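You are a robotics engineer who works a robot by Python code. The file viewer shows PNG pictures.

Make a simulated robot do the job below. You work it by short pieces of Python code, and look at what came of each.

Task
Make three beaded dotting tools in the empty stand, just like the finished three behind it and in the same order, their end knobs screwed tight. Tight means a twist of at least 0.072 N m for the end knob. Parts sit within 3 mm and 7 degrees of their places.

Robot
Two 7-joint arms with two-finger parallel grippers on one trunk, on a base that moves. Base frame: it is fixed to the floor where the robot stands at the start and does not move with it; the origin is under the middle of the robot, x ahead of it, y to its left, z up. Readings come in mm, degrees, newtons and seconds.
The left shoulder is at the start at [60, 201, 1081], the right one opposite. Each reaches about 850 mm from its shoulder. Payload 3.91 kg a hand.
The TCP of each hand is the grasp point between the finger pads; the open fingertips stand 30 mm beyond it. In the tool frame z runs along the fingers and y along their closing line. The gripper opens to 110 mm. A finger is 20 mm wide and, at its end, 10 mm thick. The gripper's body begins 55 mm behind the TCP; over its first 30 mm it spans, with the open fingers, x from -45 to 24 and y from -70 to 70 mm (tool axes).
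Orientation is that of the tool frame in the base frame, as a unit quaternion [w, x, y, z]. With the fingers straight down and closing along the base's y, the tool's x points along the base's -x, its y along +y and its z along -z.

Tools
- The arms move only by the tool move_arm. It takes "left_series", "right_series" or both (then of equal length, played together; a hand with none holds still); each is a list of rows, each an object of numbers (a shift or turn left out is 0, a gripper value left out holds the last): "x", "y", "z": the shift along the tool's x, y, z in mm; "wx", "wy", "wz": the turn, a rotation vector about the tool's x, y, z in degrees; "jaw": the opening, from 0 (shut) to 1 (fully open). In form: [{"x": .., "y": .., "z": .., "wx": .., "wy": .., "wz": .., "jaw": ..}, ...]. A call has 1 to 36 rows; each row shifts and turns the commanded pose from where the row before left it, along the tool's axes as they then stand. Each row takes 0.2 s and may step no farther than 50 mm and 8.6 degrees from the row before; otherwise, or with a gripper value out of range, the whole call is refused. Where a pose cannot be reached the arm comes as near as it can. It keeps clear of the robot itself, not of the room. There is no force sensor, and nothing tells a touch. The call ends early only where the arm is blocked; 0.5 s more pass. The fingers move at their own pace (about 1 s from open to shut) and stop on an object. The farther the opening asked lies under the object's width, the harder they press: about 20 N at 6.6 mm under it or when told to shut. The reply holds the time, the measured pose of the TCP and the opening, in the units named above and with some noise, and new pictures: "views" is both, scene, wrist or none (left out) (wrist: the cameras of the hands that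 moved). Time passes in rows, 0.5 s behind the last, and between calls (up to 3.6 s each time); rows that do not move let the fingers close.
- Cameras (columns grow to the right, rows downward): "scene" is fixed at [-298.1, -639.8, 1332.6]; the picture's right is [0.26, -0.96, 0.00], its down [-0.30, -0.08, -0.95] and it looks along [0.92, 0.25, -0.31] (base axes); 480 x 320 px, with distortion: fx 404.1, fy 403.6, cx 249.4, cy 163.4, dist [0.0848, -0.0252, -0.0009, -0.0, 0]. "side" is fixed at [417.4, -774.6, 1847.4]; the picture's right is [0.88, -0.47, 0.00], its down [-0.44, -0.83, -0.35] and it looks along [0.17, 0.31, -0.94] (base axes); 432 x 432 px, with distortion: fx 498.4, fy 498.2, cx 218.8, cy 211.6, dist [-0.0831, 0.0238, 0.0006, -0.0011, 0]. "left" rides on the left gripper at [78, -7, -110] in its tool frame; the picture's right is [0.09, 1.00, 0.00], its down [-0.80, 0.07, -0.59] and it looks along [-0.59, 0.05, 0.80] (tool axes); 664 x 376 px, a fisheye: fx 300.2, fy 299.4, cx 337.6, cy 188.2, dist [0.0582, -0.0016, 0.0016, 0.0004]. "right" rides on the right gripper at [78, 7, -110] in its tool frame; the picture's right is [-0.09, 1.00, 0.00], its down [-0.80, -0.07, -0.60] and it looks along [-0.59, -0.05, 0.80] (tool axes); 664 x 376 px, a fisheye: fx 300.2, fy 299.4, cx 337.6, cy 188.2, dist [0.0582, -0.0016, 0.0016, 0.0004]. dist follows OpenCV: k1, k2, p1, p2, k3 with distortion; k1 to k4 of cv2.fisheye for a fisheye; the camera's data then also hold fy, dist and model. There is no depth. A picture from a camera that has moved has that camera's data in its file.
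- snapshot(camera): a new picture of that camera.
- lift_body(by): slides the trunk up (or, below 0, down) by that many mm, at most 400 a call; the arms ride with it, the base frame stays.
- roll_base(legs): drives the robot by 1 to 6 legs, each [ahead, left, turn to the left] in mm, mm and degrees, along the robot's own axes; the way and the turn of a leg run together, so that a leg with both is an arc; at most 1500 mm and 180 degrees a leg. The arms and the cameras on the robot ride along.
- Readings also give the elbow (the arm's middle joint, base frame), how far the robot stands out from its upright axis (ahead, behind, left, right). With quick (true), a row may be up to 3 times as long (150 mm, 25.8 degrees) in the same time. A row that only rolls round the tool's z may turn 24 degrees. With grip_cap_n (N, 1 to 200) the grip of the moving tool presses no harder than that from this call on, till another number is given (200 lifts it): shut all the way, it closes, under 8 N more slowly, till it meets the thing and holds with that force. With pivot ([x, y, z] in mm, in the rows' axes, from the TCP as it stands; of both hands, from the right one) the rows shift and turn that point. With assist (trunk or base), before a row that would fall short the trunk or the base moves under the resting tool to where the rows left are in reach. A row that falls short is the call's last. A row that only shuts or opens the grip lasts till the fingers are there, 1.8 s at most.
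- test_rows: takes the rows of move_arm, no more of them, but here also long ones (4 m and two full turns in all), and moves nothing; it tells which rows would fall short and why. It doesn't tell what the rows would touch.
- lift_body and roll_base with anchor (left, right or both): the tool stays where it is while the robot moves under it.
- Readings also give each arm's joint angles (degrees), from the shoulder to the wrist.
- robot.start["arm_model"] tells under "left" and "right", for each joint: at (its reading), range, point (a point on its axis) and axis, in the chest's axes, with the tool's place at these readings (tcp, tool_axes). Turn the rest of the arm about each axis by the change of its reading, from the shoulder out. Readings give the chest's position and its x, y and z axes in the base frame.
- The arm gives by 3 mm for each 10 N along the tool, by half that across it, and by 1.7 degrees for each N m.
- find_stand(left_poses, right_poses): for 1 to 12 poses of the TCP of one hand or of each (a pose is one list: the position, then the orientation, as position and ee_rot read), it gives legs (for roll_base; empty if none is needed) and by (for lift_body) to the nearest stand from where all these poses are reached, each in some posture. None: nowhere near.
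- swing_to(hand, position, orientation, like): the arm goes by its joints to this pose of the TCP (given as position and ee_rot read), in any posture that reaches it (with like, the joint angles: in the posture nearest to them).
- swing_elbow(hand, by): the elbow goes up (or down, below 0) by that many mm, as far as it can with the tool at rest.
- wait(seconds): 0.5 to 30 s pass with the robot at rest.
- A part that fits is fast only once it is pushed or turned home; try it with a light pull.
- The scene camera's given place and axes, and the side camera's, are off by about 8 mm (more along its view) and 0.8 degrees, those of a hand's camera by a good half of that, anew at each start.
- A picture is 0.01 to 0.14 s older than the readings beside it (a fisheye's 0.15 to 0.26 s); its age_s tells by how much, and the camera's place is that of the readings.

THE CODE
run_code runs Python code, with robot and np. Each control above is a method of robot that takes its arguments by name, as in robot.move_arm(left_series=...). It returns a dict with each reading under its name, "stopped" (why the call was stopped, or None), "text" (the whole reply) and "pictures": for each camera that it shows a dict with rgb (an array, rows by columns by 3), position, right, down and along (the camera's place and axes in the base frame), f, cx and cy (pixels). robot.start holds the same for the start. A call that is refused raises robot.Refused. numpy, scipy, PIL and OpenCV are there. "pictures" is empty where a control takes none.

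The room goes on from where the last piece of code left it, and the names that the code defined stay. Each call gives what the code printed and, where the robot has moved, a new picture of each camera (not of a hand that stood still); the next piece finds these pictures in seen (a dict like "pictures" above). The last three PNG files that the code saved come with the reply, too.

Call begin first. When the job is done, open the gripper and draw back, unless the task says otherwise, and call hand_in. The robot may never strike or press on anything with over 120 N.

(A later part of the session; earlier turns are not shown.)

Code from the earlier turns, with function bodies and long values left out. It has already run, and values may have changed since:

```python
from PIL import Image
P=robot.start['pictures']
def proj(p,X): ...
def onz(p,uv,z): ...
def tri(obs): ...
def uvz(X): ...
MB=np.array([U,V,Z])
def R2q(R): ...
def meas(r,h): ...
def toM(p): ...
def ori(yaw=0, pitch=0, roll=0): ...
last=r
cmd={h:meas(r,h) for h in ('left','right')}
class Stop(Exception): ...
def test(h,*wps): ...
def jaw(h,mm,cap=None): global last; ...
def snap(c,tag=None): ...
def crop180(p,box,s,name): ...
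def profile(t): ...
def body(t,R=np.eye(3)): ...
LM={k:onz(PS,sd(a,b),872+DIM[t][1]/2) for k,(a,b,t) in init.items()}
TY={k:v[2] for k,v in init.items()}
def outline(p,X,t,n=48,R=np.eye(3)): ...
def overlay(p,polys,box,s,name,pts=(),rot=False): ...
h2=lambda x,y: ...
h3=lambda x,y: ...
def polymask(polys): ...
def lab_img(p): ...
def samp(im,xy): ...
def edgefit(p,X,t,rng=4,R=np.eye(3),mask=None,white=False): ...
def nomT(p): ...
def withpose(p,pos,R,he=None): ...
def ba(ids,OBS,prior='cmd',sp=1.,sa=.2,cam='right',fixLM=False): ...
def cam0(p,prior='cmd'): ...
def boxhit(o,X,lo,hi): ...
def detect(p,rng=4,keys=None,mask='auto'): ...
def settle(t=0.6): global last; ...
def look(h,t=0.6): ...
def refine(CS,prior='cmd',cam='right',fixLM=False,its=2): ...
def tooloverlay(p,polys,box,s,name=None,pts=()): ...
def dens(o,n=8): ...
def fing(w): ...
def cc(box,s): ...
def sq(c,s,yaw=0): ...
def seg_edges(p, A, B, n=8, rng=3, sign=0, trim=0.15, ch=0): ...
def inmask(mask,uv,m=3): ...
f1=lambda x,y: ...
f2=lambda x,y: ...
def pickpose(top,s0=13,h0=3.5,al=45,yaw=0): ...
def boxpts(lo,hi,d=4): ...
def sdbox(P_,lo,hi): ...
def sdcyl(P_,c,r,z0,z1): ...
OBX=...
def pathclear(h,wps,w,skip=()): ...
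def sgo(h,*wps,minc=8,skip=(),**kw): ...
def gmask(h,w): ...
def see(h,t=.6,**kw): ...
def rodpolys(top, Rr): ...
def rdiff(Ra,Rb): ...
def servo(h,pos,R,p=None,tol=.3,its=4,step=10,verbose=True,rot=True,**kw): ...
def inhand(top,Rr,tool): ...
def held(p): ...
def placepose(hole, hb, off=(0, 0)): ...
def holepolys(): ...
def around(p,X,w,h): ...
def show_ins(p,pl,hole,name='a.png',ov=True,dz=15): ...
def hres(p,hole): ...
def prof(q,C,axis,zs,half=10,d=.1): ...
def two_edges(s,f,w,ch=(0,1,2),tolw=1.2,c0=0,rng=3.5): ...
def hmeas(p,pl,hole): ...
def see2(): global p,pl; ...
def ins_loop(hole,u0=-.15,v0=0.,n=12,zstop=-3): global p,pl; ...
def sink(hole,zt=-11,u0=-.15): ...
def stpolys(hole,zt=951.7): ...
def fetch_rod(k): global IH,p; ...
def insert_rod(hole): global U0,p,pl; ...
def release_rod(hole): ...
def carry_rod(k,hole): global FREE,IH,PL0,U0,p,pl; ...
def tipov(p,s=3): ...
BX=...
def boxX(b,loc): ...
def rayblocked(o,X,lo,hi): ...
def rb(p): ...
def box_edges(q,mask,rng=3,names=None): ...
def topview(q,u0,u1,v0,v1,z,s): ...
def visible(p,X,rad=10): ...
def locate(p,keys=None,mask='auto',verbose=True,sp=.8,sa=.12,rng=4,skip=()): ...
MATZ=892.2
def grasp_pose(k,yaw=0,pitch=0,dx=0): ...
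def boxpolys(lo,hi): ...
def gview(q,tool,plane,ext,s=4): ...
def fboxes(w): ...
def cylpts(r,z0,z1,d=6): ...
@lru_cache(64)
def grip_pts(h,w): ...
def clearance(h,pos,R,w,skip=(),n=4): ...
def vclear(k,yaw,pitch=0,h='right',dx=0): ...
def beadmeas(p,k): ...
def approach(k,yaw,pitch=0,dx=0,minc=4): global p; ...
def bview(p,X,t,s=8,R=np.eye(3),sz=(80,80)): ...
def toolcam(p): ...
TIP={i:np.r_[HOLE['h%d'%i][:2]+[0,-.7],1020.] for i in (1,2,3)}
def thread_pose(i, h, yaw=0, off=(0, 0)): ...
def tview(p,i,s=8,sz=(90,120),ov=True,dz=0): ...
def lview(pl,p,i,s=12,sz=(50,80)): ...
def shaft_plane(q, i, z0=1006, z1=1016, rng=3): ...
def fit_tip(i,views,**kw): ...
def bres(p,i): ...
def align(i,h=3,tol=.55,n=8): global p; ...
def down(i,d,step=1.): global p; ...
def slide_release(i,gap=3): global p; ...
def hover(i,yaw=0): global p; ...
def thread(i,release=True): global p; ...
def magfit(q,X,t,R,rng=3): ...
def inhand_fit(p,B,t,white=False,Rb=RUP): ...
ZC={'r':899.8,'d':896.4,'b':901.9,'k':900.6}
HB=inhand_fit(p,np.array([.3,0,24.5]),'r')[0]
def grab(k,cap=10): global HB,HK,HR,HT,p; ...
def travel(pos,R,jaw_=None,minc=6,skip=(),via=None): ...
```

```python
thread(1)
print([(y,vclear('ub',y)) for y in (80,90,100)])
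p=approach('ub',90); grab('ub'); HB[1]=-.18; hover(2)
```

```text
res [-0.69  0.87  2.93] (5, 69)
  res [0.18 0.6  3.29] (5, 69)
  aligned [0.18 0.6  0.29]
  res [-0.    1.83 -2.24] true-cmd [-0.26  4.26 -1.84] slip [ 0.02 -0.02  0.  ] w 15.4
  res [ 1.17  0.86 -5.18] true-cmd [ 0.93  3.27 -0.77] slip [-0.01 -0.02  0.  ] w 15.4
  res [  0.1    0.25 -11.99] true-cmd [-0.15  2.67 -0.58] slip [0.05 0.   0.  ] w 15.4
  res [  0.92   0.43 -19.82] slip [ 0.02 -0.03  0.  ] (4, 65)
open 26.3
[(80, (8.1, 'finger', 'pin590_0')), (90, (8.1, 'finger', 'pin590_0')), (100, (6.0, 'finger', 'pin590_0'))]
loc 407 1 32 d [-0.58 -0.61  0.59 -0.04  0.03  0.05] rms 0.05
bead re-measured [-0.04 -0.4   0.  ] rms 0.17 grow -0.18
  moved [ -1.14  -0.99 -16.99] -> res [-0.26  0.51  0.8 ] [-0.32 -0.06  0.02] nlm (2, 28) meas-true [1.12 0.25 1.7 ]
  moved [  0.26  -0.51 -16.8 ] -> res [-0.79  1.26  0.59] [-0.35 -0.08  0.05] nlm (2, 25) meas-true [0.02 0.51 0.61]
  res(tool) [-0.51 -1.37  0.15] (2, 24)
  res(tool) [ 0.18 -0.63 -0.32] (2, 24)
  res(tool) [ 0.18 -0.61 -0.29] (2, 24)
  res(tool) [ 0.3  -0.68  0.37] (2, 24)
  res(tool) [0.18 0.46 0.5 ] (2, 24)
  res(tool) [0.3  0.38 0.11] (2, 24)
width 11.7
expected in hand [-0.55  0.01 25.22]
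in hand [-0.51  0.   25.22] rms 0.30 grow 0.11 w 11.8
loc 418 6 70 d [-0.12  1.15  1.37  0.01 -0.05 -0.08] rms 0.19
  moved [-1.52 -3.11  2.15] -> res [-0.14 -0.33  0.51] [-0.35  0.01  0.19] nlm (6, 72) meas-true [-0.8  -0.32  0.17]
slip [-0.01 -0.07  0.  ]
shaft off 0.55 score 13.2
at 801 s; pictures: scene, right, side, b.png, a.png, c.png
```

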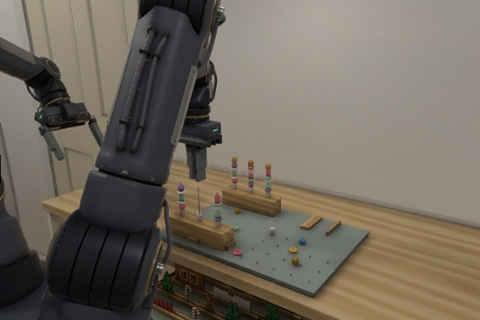

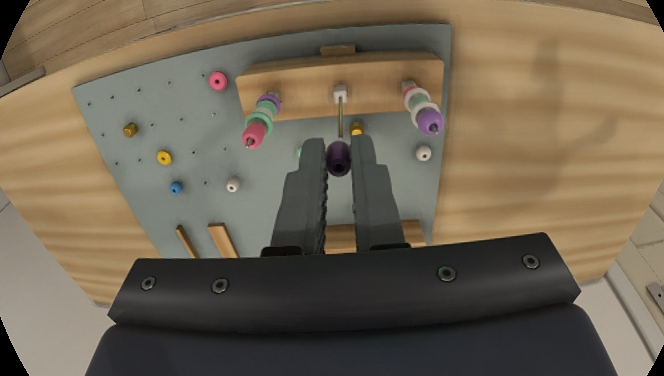

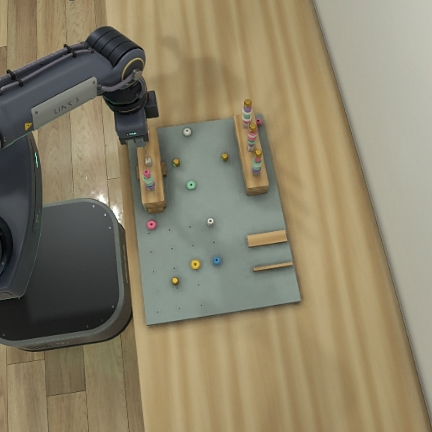

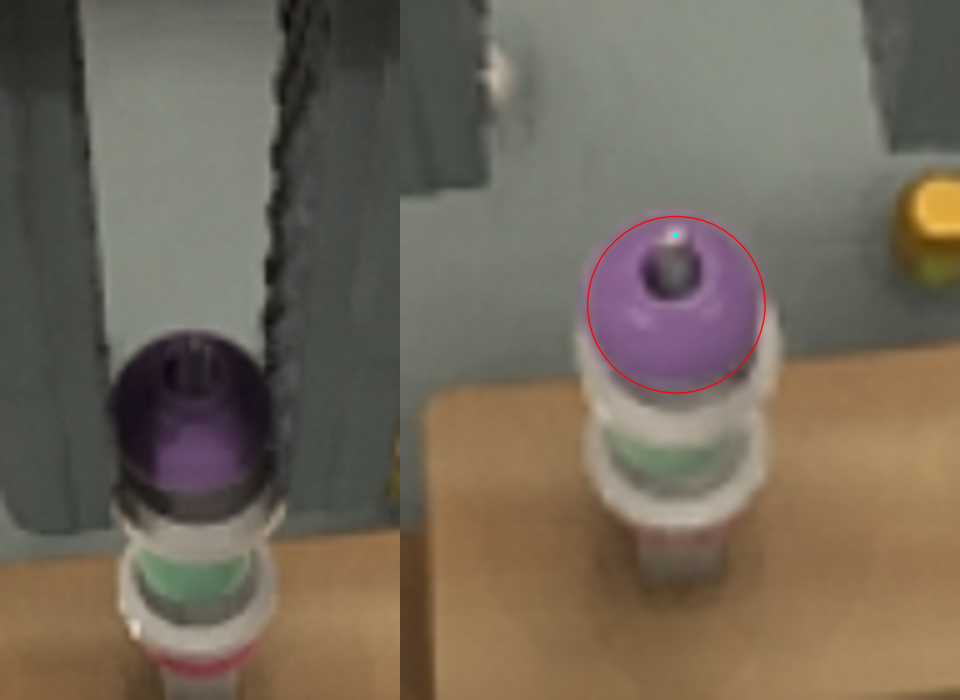

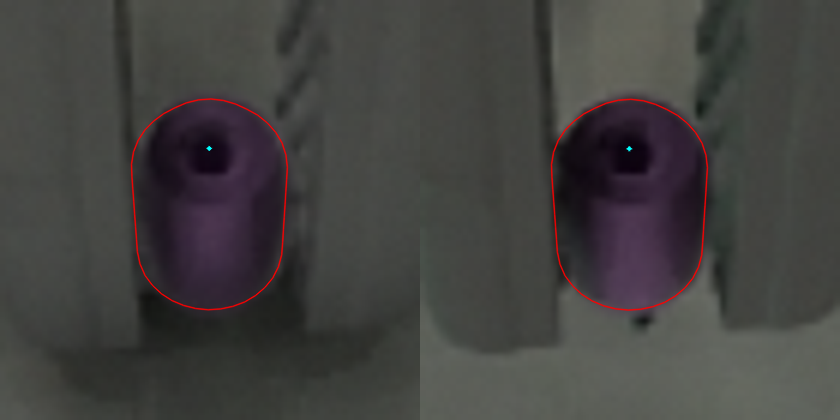

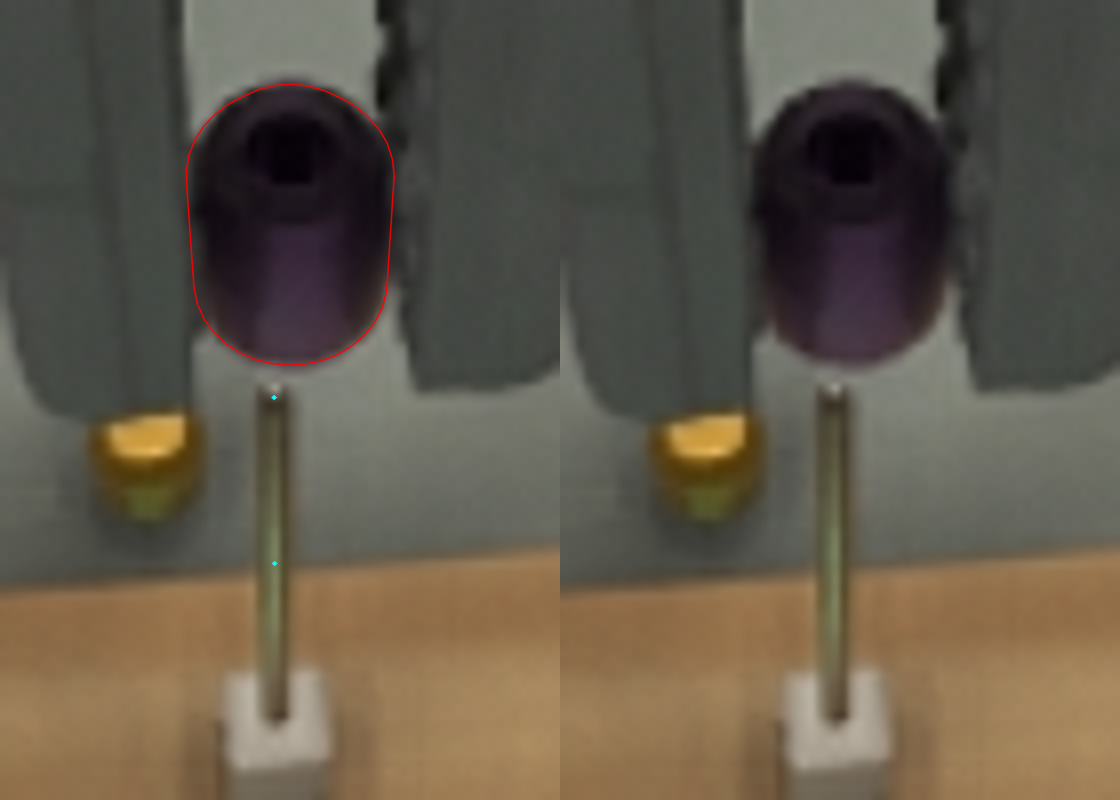

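```python
TIP[2][0]+=.55
thread(2)
print([(y,vclear('gd1',y)) for y in (60,75,90,100)])
p=approach('gd1',92); grab('gd1'); HB[1]=-.18; hover(2)
```

```text
res [-0.36  1.    3.51] (5, 70)
  res [-0.76 -0.29  2.71] (6, 68)
  res [ 0.12 -0.22  2.14] (6, 68)
  aligned [ 0.12 -0.22 -0.86]
  res [ 0.2   0.43 -2.06] true-cmd [ 0.37  2.53 -1.04] slip [0.01 0.01 0.  ] w 11.8
  res [ 1.03  0.24 -5.72] true-cmd [ 1.19  2.36 -0.7 ] slip [-0.01 -0.1   0.  ] w 11.8
  res [  1.17   0.47 -13.29] true-cmd [ 1.3   2.58 -1.27] slip [-0.02 -0.01  0.  ] w 11.8
  res [  1.14   0.07 -32.34] slip [0.02 0.01 0.  ] (4, 53)
  res [ -0.41  -0.83 -52.33] slip [0.08 0.05 0.  ] (3, 50)
  res [ -0.68   0.37 -67.37] slip [-0.04  0.29  0.  ] (2, 50)
open 22.6
[(60, (15.8, 'body', 'rs3')), (75, (8.4, 'body', 'rs3')), (90, (12.6, 'body', 'rs3')), (100, (13.5, 'body', 'rs3'))]
loc 431 0 24 d [ 1.6  -0.19 -0.64  0.02 -0.06  0.  ] rms None
bead re-measured [0.23 0.25 0.  ] rms 0.14 grow 0.07
  moved [ -0.29  -2.41 -28.36] -> res [-0.61 -0.04  0.37] [-0.11  0.19  0.24] nlm (0, 20) meas-true [-0.52 -0.59  0.23]
  moved [ 0.61  0.04 -5.37] -> res [ 0.85  0.44 -0.72] [-0.13  0.22  0.22] nlm (0, 20) meas-true [ 0.5  -0.29  0.72]
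  res(tool) [-0.43 -1.2  -0.47] (0, 19)
  res(tool) [-0.17 -0.07  0.53] (0, 19)
width 18.0
expected in hand [-0.09 -0.54 26.17]
in hand [ 0.02 -0.18 26.17] rms 0.27 grow -0.02 w 18.0
loc 438 5 69 d [ 1.06 -0.66  0.72 -0.04 -0.08  0.02] rms 0.1
  moved [-1.12 -3.34 -0.66] -> res [ 0.26 -0.35 -0.24] [-0.02 -0.19 -0.2 ] nlm (5, 70) meas-true [-1.19 -0.03 -0.32]
slip [-0.16 -0.11  0.  ]
shaft off -0.40 score 12.7
at 844 s; pictures: scene, right, side, b.png, a.png, c.png
```

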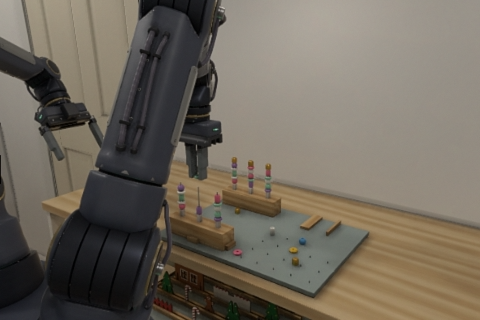

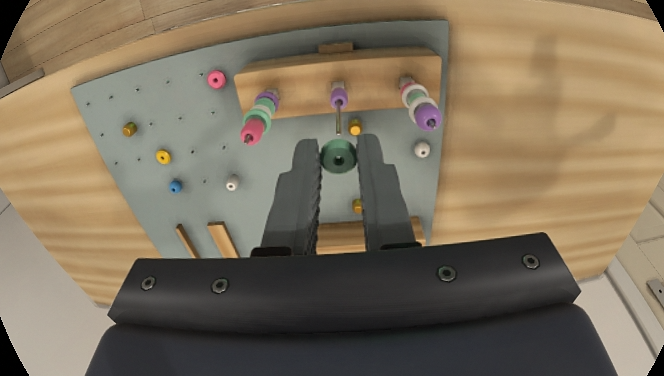

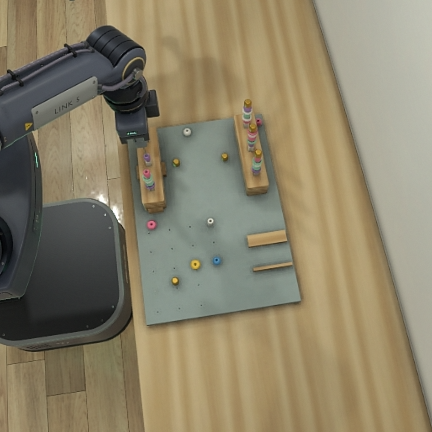

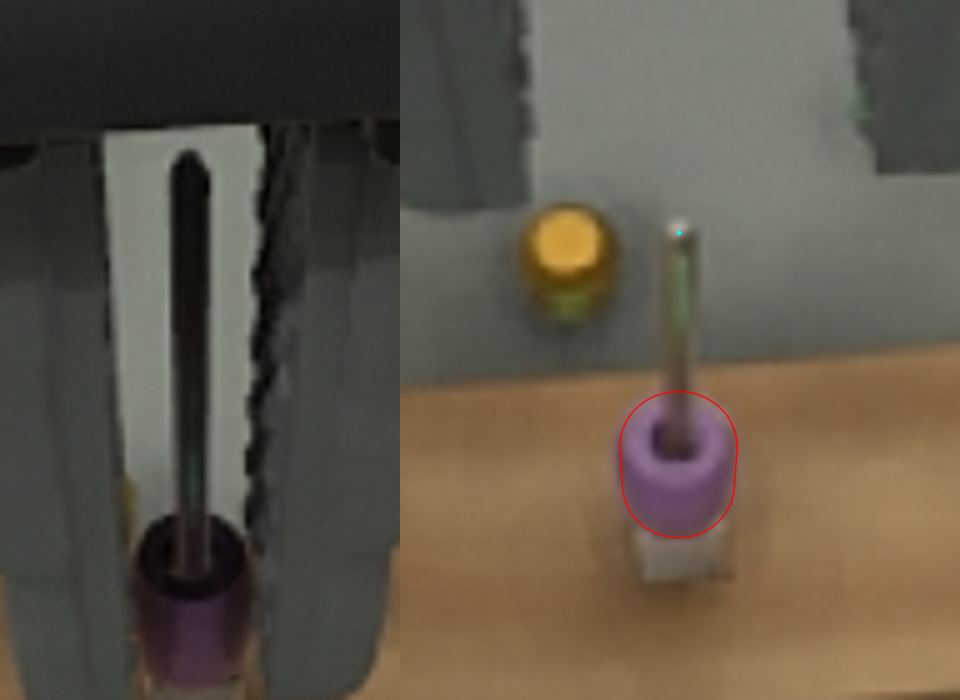

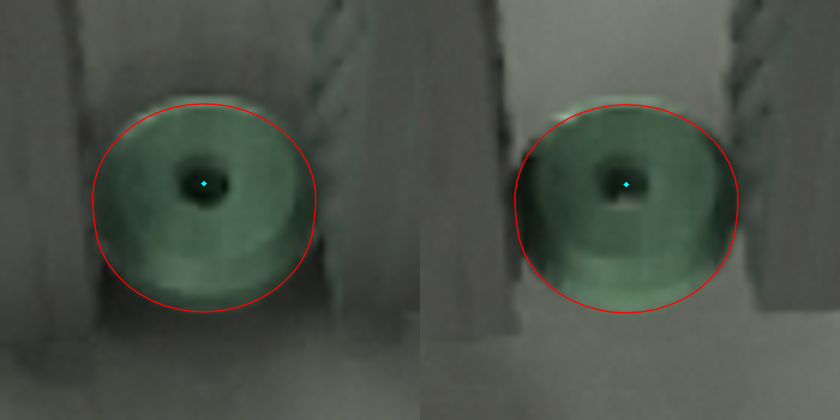

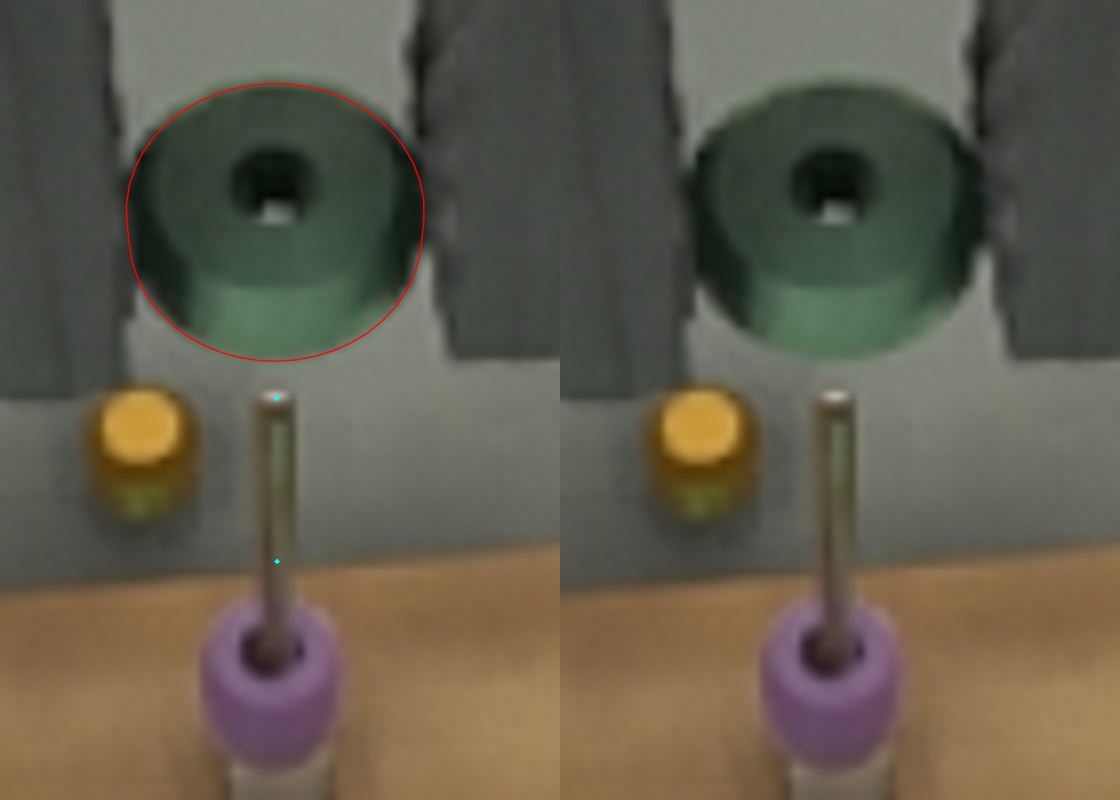

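```python
HB[0]=-.3
thread(2)
OBX['fstand']=([756,-212,890],[797.5,-42.5,935.5])
def gp2(k,yaw,pitch,dx,roll=0,tipgap=1.5):
    R=ori(yaw,pitch,roll); B=np.r_[LM[k][:2],ZC[TY[k]]]
    # bead at tool (dx,0,zb); lowest fingertip corner tipgap above the mat
    lo=None
    for zb in np.arange(30,10,-.1):
        p0=B-R@[dx,0,zb]; low=min((p0+R@[x,y,30])[2] for x in (-10,10) for y in (-20,20))
        if low<MATZ+tipgap: break
    return p0,R,zb
out=[]
for yaw in (-20,-15,-10,-5,0,5):
    for pitch in (0,-5,-10,-15,-20):
        for dx in (2,4,5.5):
            p0,R,zb=gp2('pr2',yaw,pitch,dx); c=clearance('right',p0,R,21,skip=('pr2','mat','table'),n=8)
            f=min([a[0] for a in c if a[1]=='finger']+[40]); b=min([a for a in c if a[1]!='finger']+[(40,)])
            out.append((min(f*2,b[0]),yaw,pitch,dx,round(zb,1),f,b))
out.sort(reverse=True)
for o in out[:25]: print(o)
```

```text
res [-0.03 -0.54  2.1 ] (5, 66)
  aligned [-0.03 -0.54 -0.9 ]
  res [-0.16 -0.87 -3.05] true-cmd [ 0.39  2.17 -0.37] slip [ 0.16 -0.11  0.  ] w 18.0
  res [ 0.68 -0.79 -7.49] true-cmd [ 1.23  2.26 -0.82] slip [ 0.14 -0.12  0.  ] w 18.0
  res [  0.06  -1.34 -14.77] true-cmd [ 0.62  1.68 -1.1 ] slip [ 0.13 -0.16  0.  ] w 18.0
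  res [ -0.47  -0.68 -33.89] slip [ 0.18 -0.1   0.  ] (4, 52)
  res [  0.01  -0.63 -48.32] slip [ 0.17 -0.08  0.  ] (3, 50)
open 28.0
(15.0, 5, -20, 5.5, np.float64(29.1), 7.5, (15.6, 'cam', 'fk0'))
(13.0, 0, -20, 5.5, np.float64(29.1), 6.5, (15.7, 'cam', 'fk0'))
(11.8, 5, -20, 4, np.float64(28.6), 5.9, (15.1, 'cam', 'fk0'))
(9.8, 0, -20, 4, np.float64(28.6), 4.9, (15.1, 'cam', 'fk0'))
(9.4, 0, -5, 5.5, np.float64(25.2), 6.1, (9.4, 'cam', 'fk0'))
(9.2, 0, -5, 4, np.float64(25.1), 4.6, (9.2, 'body', 'ft0'))
(9.2, -5, -20, 5.5, np.float64(29.1), 4.6, (15.9, 'cam', 'fk0'))
(9.1, 0, -15, 5.5, np.float64(27.8), 6.1, (9.1, 'cam', 'fk0'))
(8.7, 5, -15, 5.5, np.float64(27.8), 7.1, (8.7, 'cam', 'fk0'))
(8.7, 0, -15, 4, np.float64(27.4), 4.6, (8.7, 'cam', 'fk0'))
(8.6, -5, -15, 5.5, np.float64(27.8), 4.3, (9.8, 'cam', 'fk0'))
(8.5, -5, -5, 5.5, np.float64(25.2), 4.3, (8.5, 'body', 'ft0'))
(8.3, 5, -15, 4, np.float64(27.4), 5.5, (8.3, 'cam', 'fk0'))
(7.5, 5, -5, 4, np.float64(25.1), 5.6, (7.5, 'cam', 'fk0'))
(7.4, 5, -20, 2, np.float64(27.8), 3.7, (14.3, 'cam', 'fk0'))
(7.2, 5, -5, 2, np.float64(24.9), 3.6, (9.2, 'body', 'ft0'))
(7.0, 5, -15, 2, np.float64(26.9), 3.5, (7.9, 'cam', 'fk0'))
(6.7, -5, -10, 5.5, np.float64(26.5), 4.1, (6.7, 'cam', 'fk0'))
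(6.2, 5, -5, 5.5, np.float64(25.2), 7.1, (6.2, 'cam', 'fk0'))
(6.2, -5, -20, 4, np.float64(28.6), 3.1, (15.5, 'cam', 'fk0'))
(5.6, 0, -20, 2, np.float64(27.8), 2.8, (14.4, 'cam', 'fk0'))
(5.6, -5, -5, 4, np.float64(25.1), 2.8, (7.0, 'body', 'ft0'))
(5.6, -10, -20, 5.5, np.float64(29.1), 2.8, (16.3, 'cam', 'fk0'))
(5.4, -5, -15, 4, np.float64(27.4), 2.7, (9.5, 'cam', 'fk0'))
(5.2, 0, -5, 2, np.float64(24.9), 2.6, (7.2, 'body', 'ft0'))
at 859 s; pictures: scene, right, side, b.png
```

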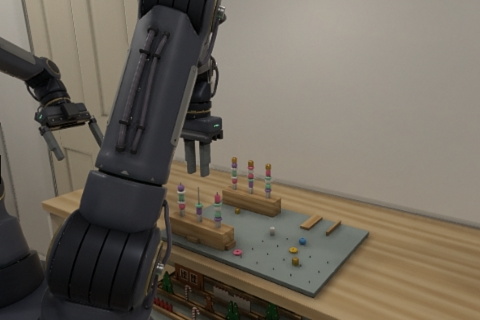

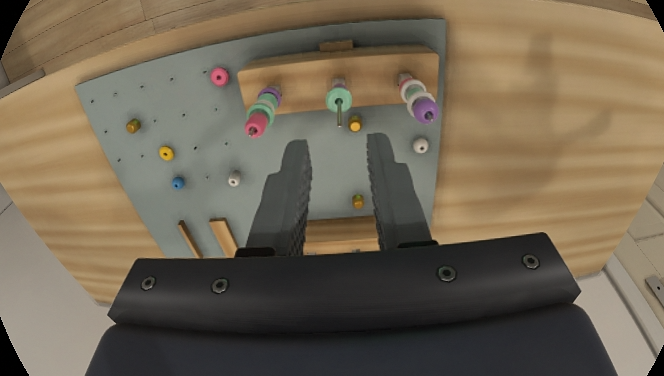

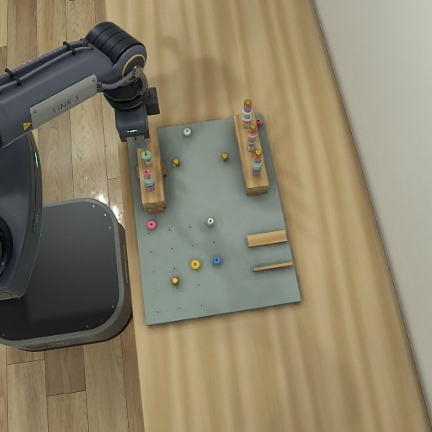

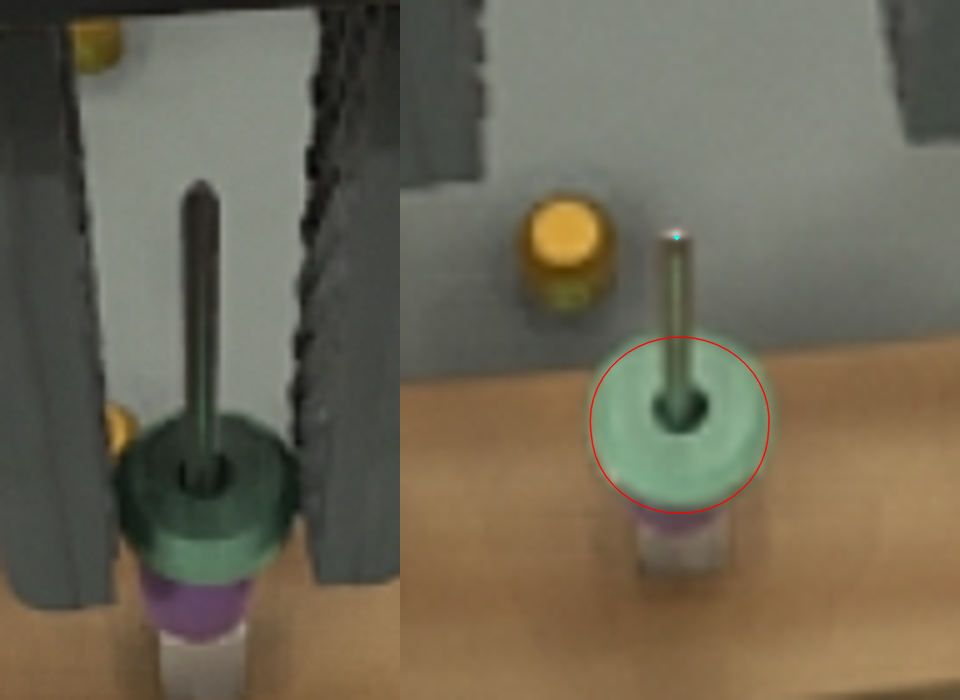

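```python
PLs=toM(P['left'])
for uv in [(528,232),(600,150),(655,90)]: print(uv,onz(PLs,uv,0))
print('table end',onz(PLs,(440,140),884),onz(PLs,(535,232),884))
print(last['text'])
p0,R0,zb=gp2('pr2',0,-5,4)
def basepose(p,R): return list(MB.T@p)+R2q(MB.T@R)
print(robot.find_stand(right_poses=[basepose(p0,R0),basepose(p0+[3,70,30],R0),basepose(p0+[3,0,30],R0)])['text'])
```

```text
(528, 232) [ 971.24 1794.94    0.  ]
(600, 150) [ 235.57 1779.97    0.  ]
(655, 90) [-296.15 1867.57    0.  ]
table end [426.79 263.62 884.  ] [509.13 611.55 884.  ]
clock: 859.4
left_position: [565.4, 42.9, 1079.7]
left_ee_rot: [0.176, 0.779, 0.549, -0.248]
left_width: 109.8
left_joint angles: [38.5, 12.0, 10.6, 94.3, 11.3, 81.4, -120.9]
left_elbow: [319.1, 150.3, 1375.8]
right_position: [492.8, -312.9, 1079.5]
right_ee_rot: [-0.001, 0.172, 0.985, 0.002]
right_width: 28.0
right_joint angles: [-33.3, 30.5, -0.8, 90.5, -17.3, 70.9, 40.5]
right_elbow: [215.4, -418.2, 1385.6]
trunk travel left (down, up): [-525.0, 65.0]
robot x, y, heading: [93.1, -148.3, -19.1]
stands out: [484.0, 287.0, 521.0, 296.0]
chest position: [94.6, -149.4, 1079.9]
chest axes: [[0.944, -0.33, -0.0016], [0.33, 0.944, -0.0009], [0.0018, 0.0003, 1.0]]
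legs: [[0.0, 0.0, 60.0]]
by: 0.0
at 859 s; pictures: scene, side
```

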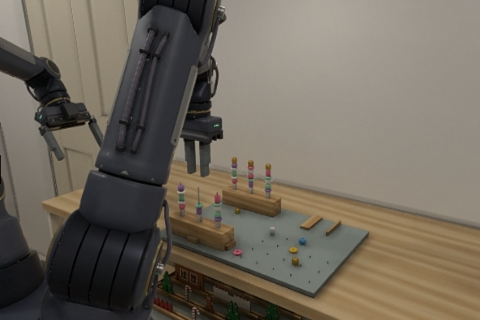

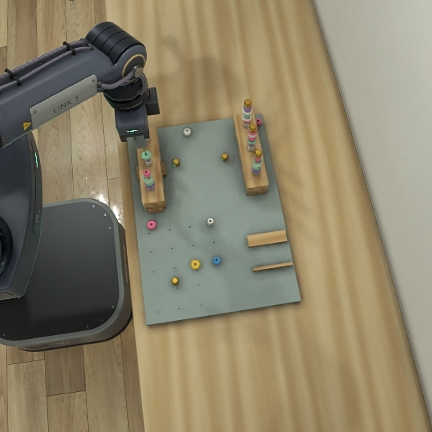

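```python
c=cmd['right'][0]; sgo('right',[c[0],c[1],1110])
last=robot.roll_base(legs=[[22,200,0]]); print(last['text'])
settle(1.0)
cmd['right']=meas(last,'right'); cmd['left']=meas(last,'left'); print(cmd, uvz(np.array(last['chest position'])))
p=see('right')
print(test('right',([700,60,1090],ori(-90,10)),([800,30,1000],ori(-90,10))))
print(test('right',([700,60,1090],ori(0,0)),(p0+[3,70,30],R0),(p0+[3,0,30],R0),(p0,R0)))
```

```text
right at [ 566.77 -130.23 1110.  ] err [0.48 0.92 0.3 ] [-0.05  0.36  0.07] w 28.0 J [-34.2, 28.8, -0.4, 87.0, -16.7, 76.2, 40.1] chestz 1079.9
clock: 862.1
left_position: [655.1, 225.6, 1077.8]
left_ee_rot: [0.175, 0.779, 0.548, -0.248]
left_width: 109.8
left_joint angles: [38.5, 12.1, 10.6, 94.3, 11.3, 81.4, -120.9]
left_elbow: [405.7, 326.8, 1376.1]
right_position: [579.7, -130.9, 1110.9]
right_ee_rot: [-0.001, 0.173, 0.985, 0.001]
right_width: 28.0
right_joint angles: [-34.2, 28.9, -0.4, 87.0, -16.7, 76.2, 40.1]
right_elbow: [294.0, -235.9, 1390.8]
trunk travel left (down, up): [-525.0, 65.0]
robot x, y, heading: [177.9, 35.0, -19.5]
stands out: [483.0, 287.0, 521.0, 296.0]
chest position: [182.9, 32.1, 1080.4]
chest axes: [[0.9436, -0.3311, -0.0016], [0.3311, 0.9436, -0.0013], [0.002, 0.0007, 1.0]]
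{'left': (array([ 539.44,  430.82, 1079.1 ]), array([[ 0.  ,  1.  , -0.  ],
       [ 0.82, -0.  , -0.58],
       [-0.58,  0.  , -0.82]])), 'right': (array([ 590.38,   69.26, 1110.1 ]), array([[-1.  ,  0.01, -0.  ],
       [ 0.01,  1.  ,  0.  ],
       [ 0.  ,  0.  , -1.  ]]))} [ 161.29   91.08 1079.5 ]
loc 448 6 89 d [-1.28  0.54  0.15 -0.13 -0.02  0.02] rms 0.12
every row is in reach
every row is in reach
at 864 s; pictures: scene, right, left, side
```

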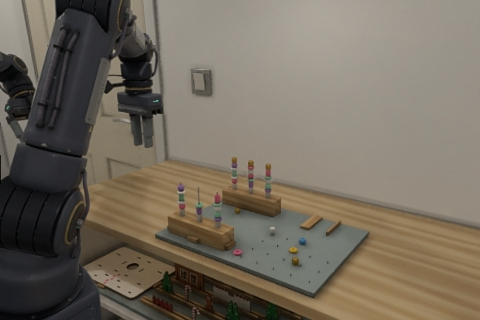

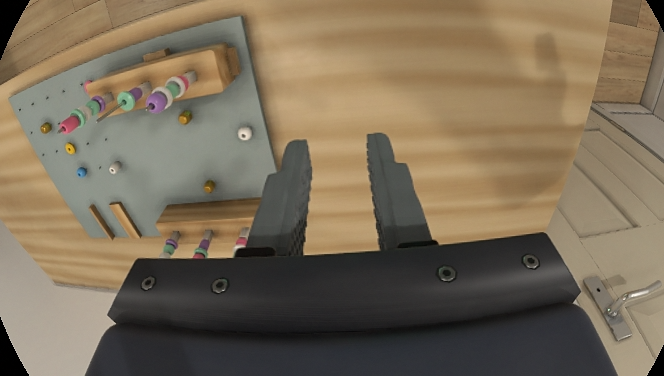

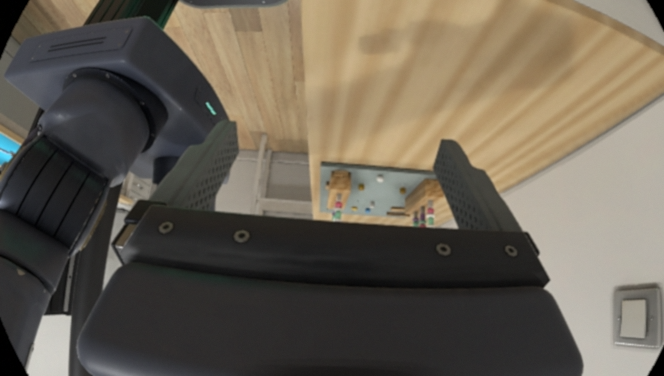

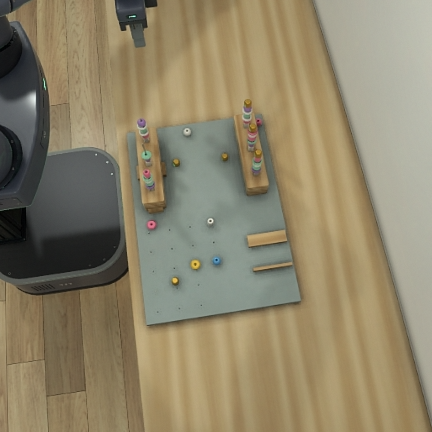

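```python
sgo('right',([700,60,1070],ori(-60,5)),([805,15,985],ori(-90,10)),jaw=110)
qa=see('right',skip=('pr2',))
sgo('right',([800,0,985],ori(-120,5)))
qb=see('right',skip=('pr2',))
ea=edgefit(qa,LM['pr2'],'r',4); eb=edgefit(qb,LM['pr2'],'r',4); print(ea,eb)
print(tri([(qa,ea['uv']),(qb,eb['uv'])]),onz(qa,ea['uv'],899.8),onz(qb,eb['uv'],899.8))
fb=[dens(boxX(BX['fstand'],np.array([(0,0,z),(1,0,z),(1,1,z),(0,1,z)],float)),30) for z in (0,1)]
Image.fromarray(np.hstack([overlay(q,[outline(q,LM['pr2'],'r')[0]]+[proj(q,o) for o in fb],around(q,LM['pr2']+[-10,0,15],130,150),5,None,rot=True) for q in (qa,qb)])).save('a.png')
```

```text
right at [805.  15. 985.] err [-3.64  2.21  0.6 ] [-0.22  0.03 -0.18] w 109.6 J [-25.3, 67.7, -22.7, 40.0, -8.3, 82.2, 106.9] chestz 1080.7
loc 449 1 54 d [-0.45 -1.28  0.76 -0.04  0.08 -0.05] rms 0.23
right at [800.   0. 985.] err [-0.22  1.68  1.7 ] [-0.23  0.11 -0.01] w 109.6 J [-23.0, 66.5, -25.0, 40.5, -0.7, 82.7, 131.6] chestz 1080.7
loc 450 0 42 d [-0.52  0.68  0.26 -0.05  0.01 -0.08] rms None
{'uv': array([353.63, 160.88]), 'off': array([0.4 , 0.95]), 'grow': np.float64(0.035903766579526555), 'rms': 0.10878607778419228, 'con': 9.321613311767578, 'rad': np.float64(10.252343750504899)} {'uv': array([386.97, 143.79]), 'off': array([0.88, 0.68]), 'grow': np.float64(0.1754648139222096), 'rms': 0.09241786130214433, 'con': 7.915458679199219, 'rad': np.float64(10.867551657380751)}
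(array([808.81, -47.29, 899.89]), [array([ 0., -0.]), array([-0.,  0.])]) [808.79 -47.4  899.8 ] [808.81 -47.32 899.8 ]
at 869 s; pictures: scene, right, side, a.png
```

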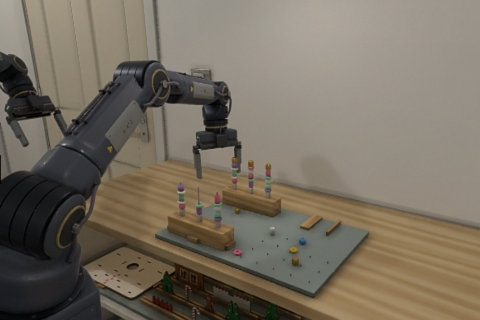

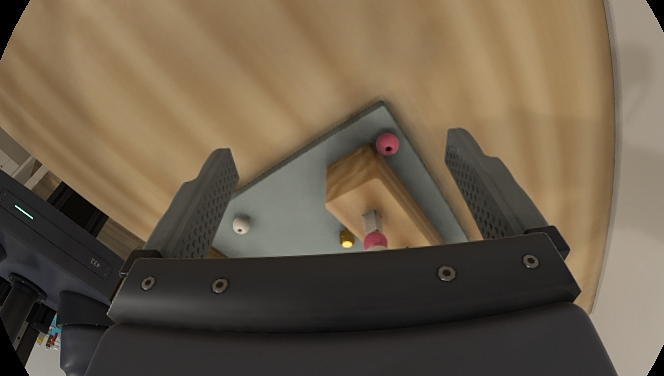

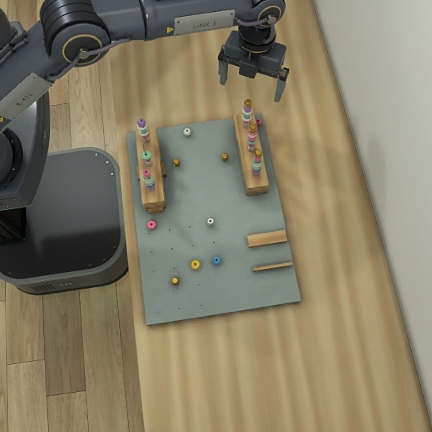

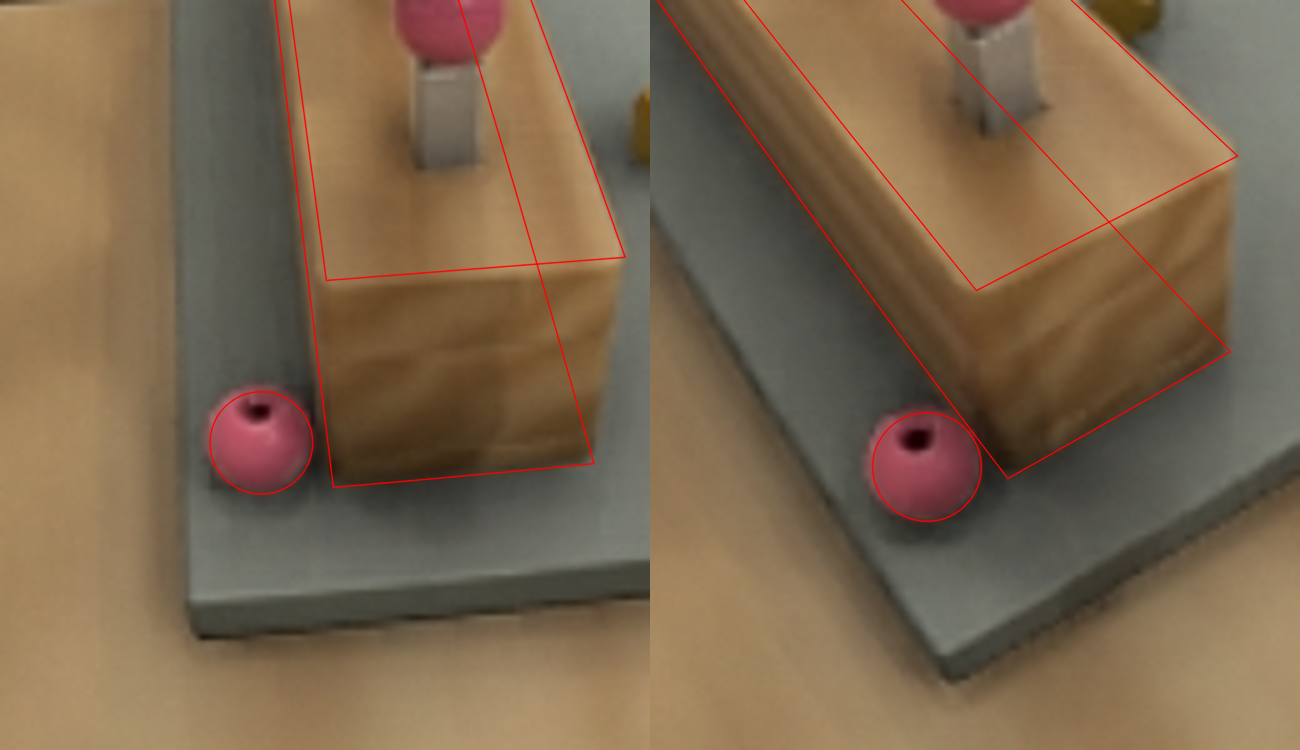

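```python
LM['pr2']=np.array([808.8,-47.35,899.85])
p0,R0,zb=gp2('pr2',0,-5,4.5); print(p0,zb,clearance('right',p0,R0,22,skip=('pr2','mat','table')))
sgo('right',([790,60,1000],ori(-90,0)),jaw=22,verbose=False)
sgo('right',([790,60,1000],ori(-30,-5)),(p0+[2,90,30],R0))
sgo('left',([700,350,1080],ori(-90,35)),([790,215,1035],ori(-90,45)))
p=see('right',skip=('pr2',)); p=servo('right',p0+[2,60,26],R0,p,its=2,skip=('pr2',)); pl=see('left',skip=('pr2',))
crop180(pl,(230,40,450,240),5,'a.png')
```

```text
[815.47 -47.35 924.41] 25.09999999999993 [(5.4, 'finger', 'fstand'), (9.5, 'cam', 'fk0'), (10.0, 'body', 'ft0'), (12.2, 'body', 'fk0')]
right at [817.47  42.65 954.41] err [-1.02  0.74  0.59] [-0.09  0.22 -0.11] w 22.2 J [-16.2, 76.8, -4.4, 23.2, -13.6, 90.4, 17.3] chestz 1080.7
left at [ 790.  215. 1035.] err [0.57 1.23 0.5 ] [ 0.21 -0.1  -0.09] w 109.8 J [10.5, 53.6, 18.1, 53.5, 10.7, 74.5, -92.9] chestz 1080.7
loc 451 1 30 d [-0.46  0.24  0.02 -0.02 -0.08 -0.04] rms 0.51
  moved [ -0.03 -30.04  -3.2 ] -> res [1.11 1.63 0.76] [ 0.28 -0.3   0.23] nlm (0, 26) meas-true [0.61 0.26 1.53]
  moved [-1.11 -1.63 -0.76] -> res [-0.37  0.01 -0.51] [-0.03  0.12  0.2 ] nlm (0, 30) meas-true [-0.03  0.06  0.8 ]
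loc 454 5 76 d [-1.24 -2.17  2.22 -0.    0.07 -0.01] rms 0.69
at 884 s; pictures: scene, right, left, side, a.png
```

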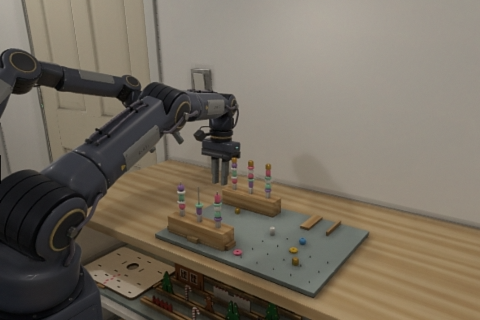

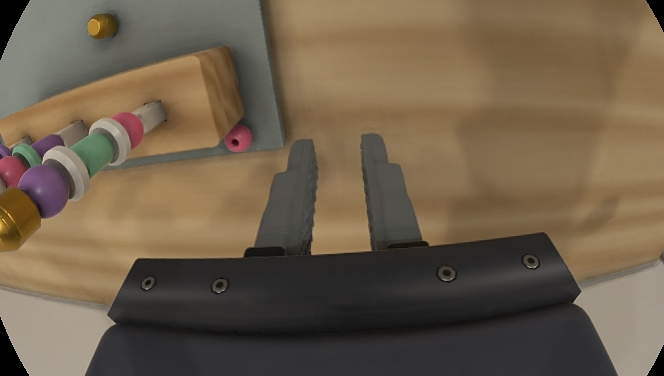

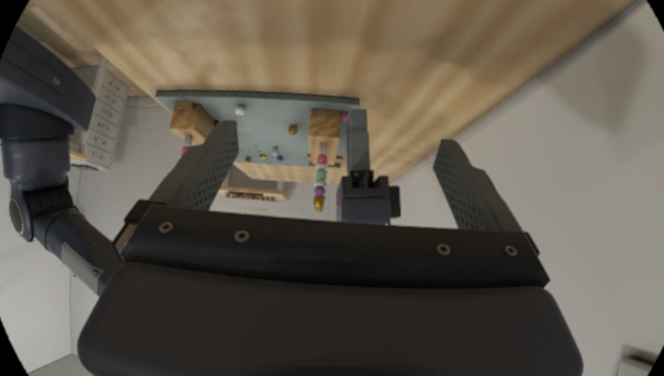

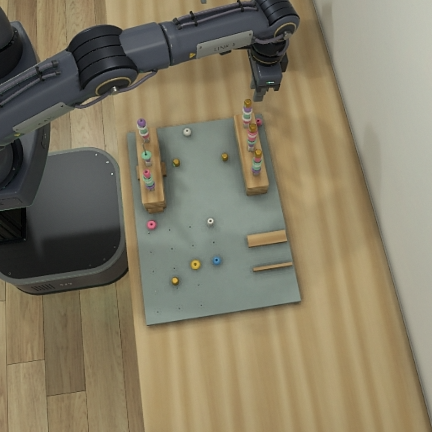

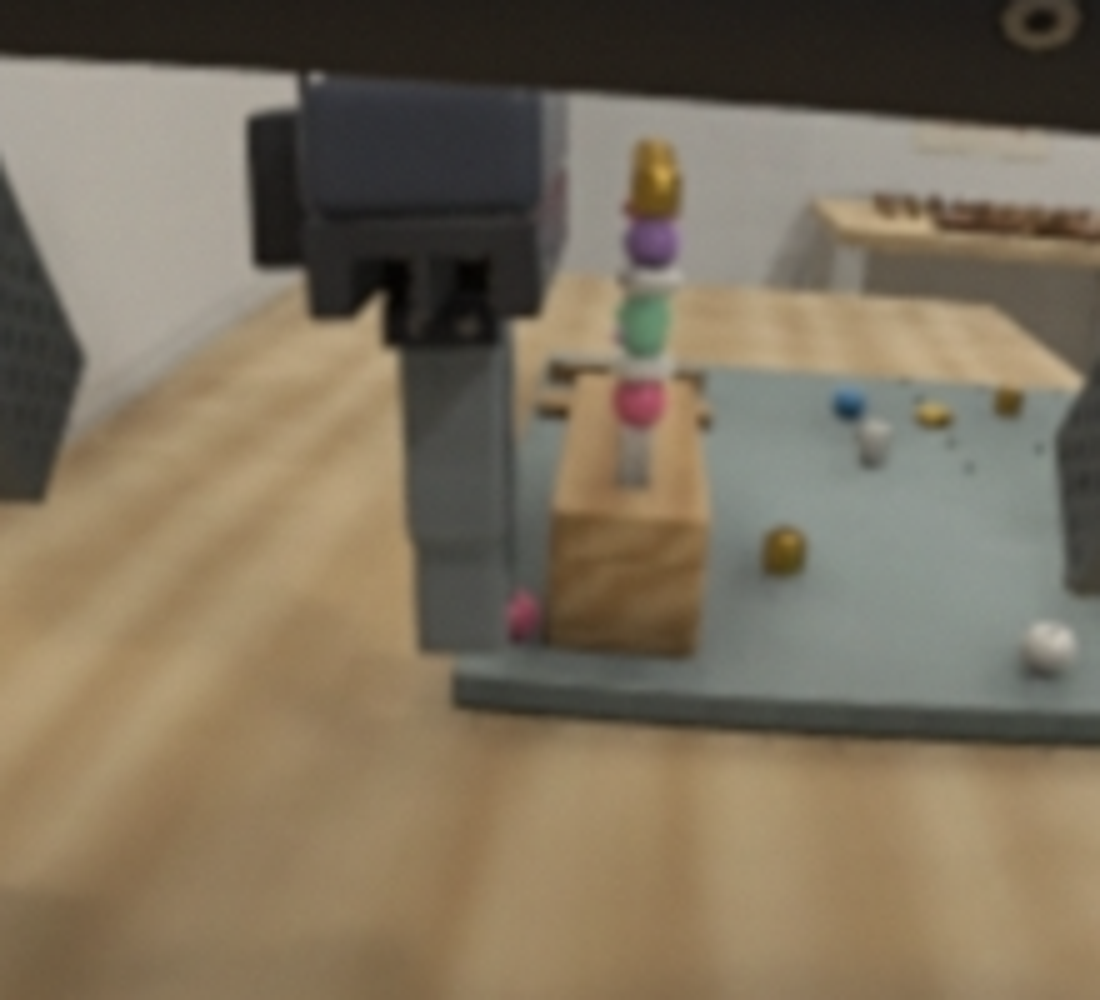

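```python
print(pathclear('right',[cmd['right'][0]+[0,-60,0],cmd['right'][0]+[-2,-60,-26]],22,skip=('pr2','mat','table')))
p=servo('right',p0+[1.5,25,24],R0,p,its=1,step=7,rot=False,skip=('pr2',))
p=servo('right',p0+[.5,0,20],R0,p,its=2,step=5,rot=False,skip=('pr2',),tol=.6)
pl=snap('left'); crop180(pl,(270,70,410,240),6,'b.png')
overlay(p,[outline(p,LM['pr2'],'r')[0]]+[proj(p,o) for o in fb],(230,20,450,220),5,'a.png',rot=True);
```

```text
(4.1, 'finger', 'fstand', array([814., -49., 924.]))
  moved [ -0.13 -35.01  -1.49] -> res [-0.03  0.11  1.66] [-0.11  0.31  0.1 ] nlm (0, 29) meas-true [ 0.65  0.12 -0.87]
  moved [ -0.97 -25.11  -5.66] -> res [ 0.18 -0.07  0.29] [-0.08  0.23  0.14] nlm (0, 27) meas-true [ 0.02  0.38 -0.9 ]
at 888 s; pictures: scene, right, side, b.png, a.png
```

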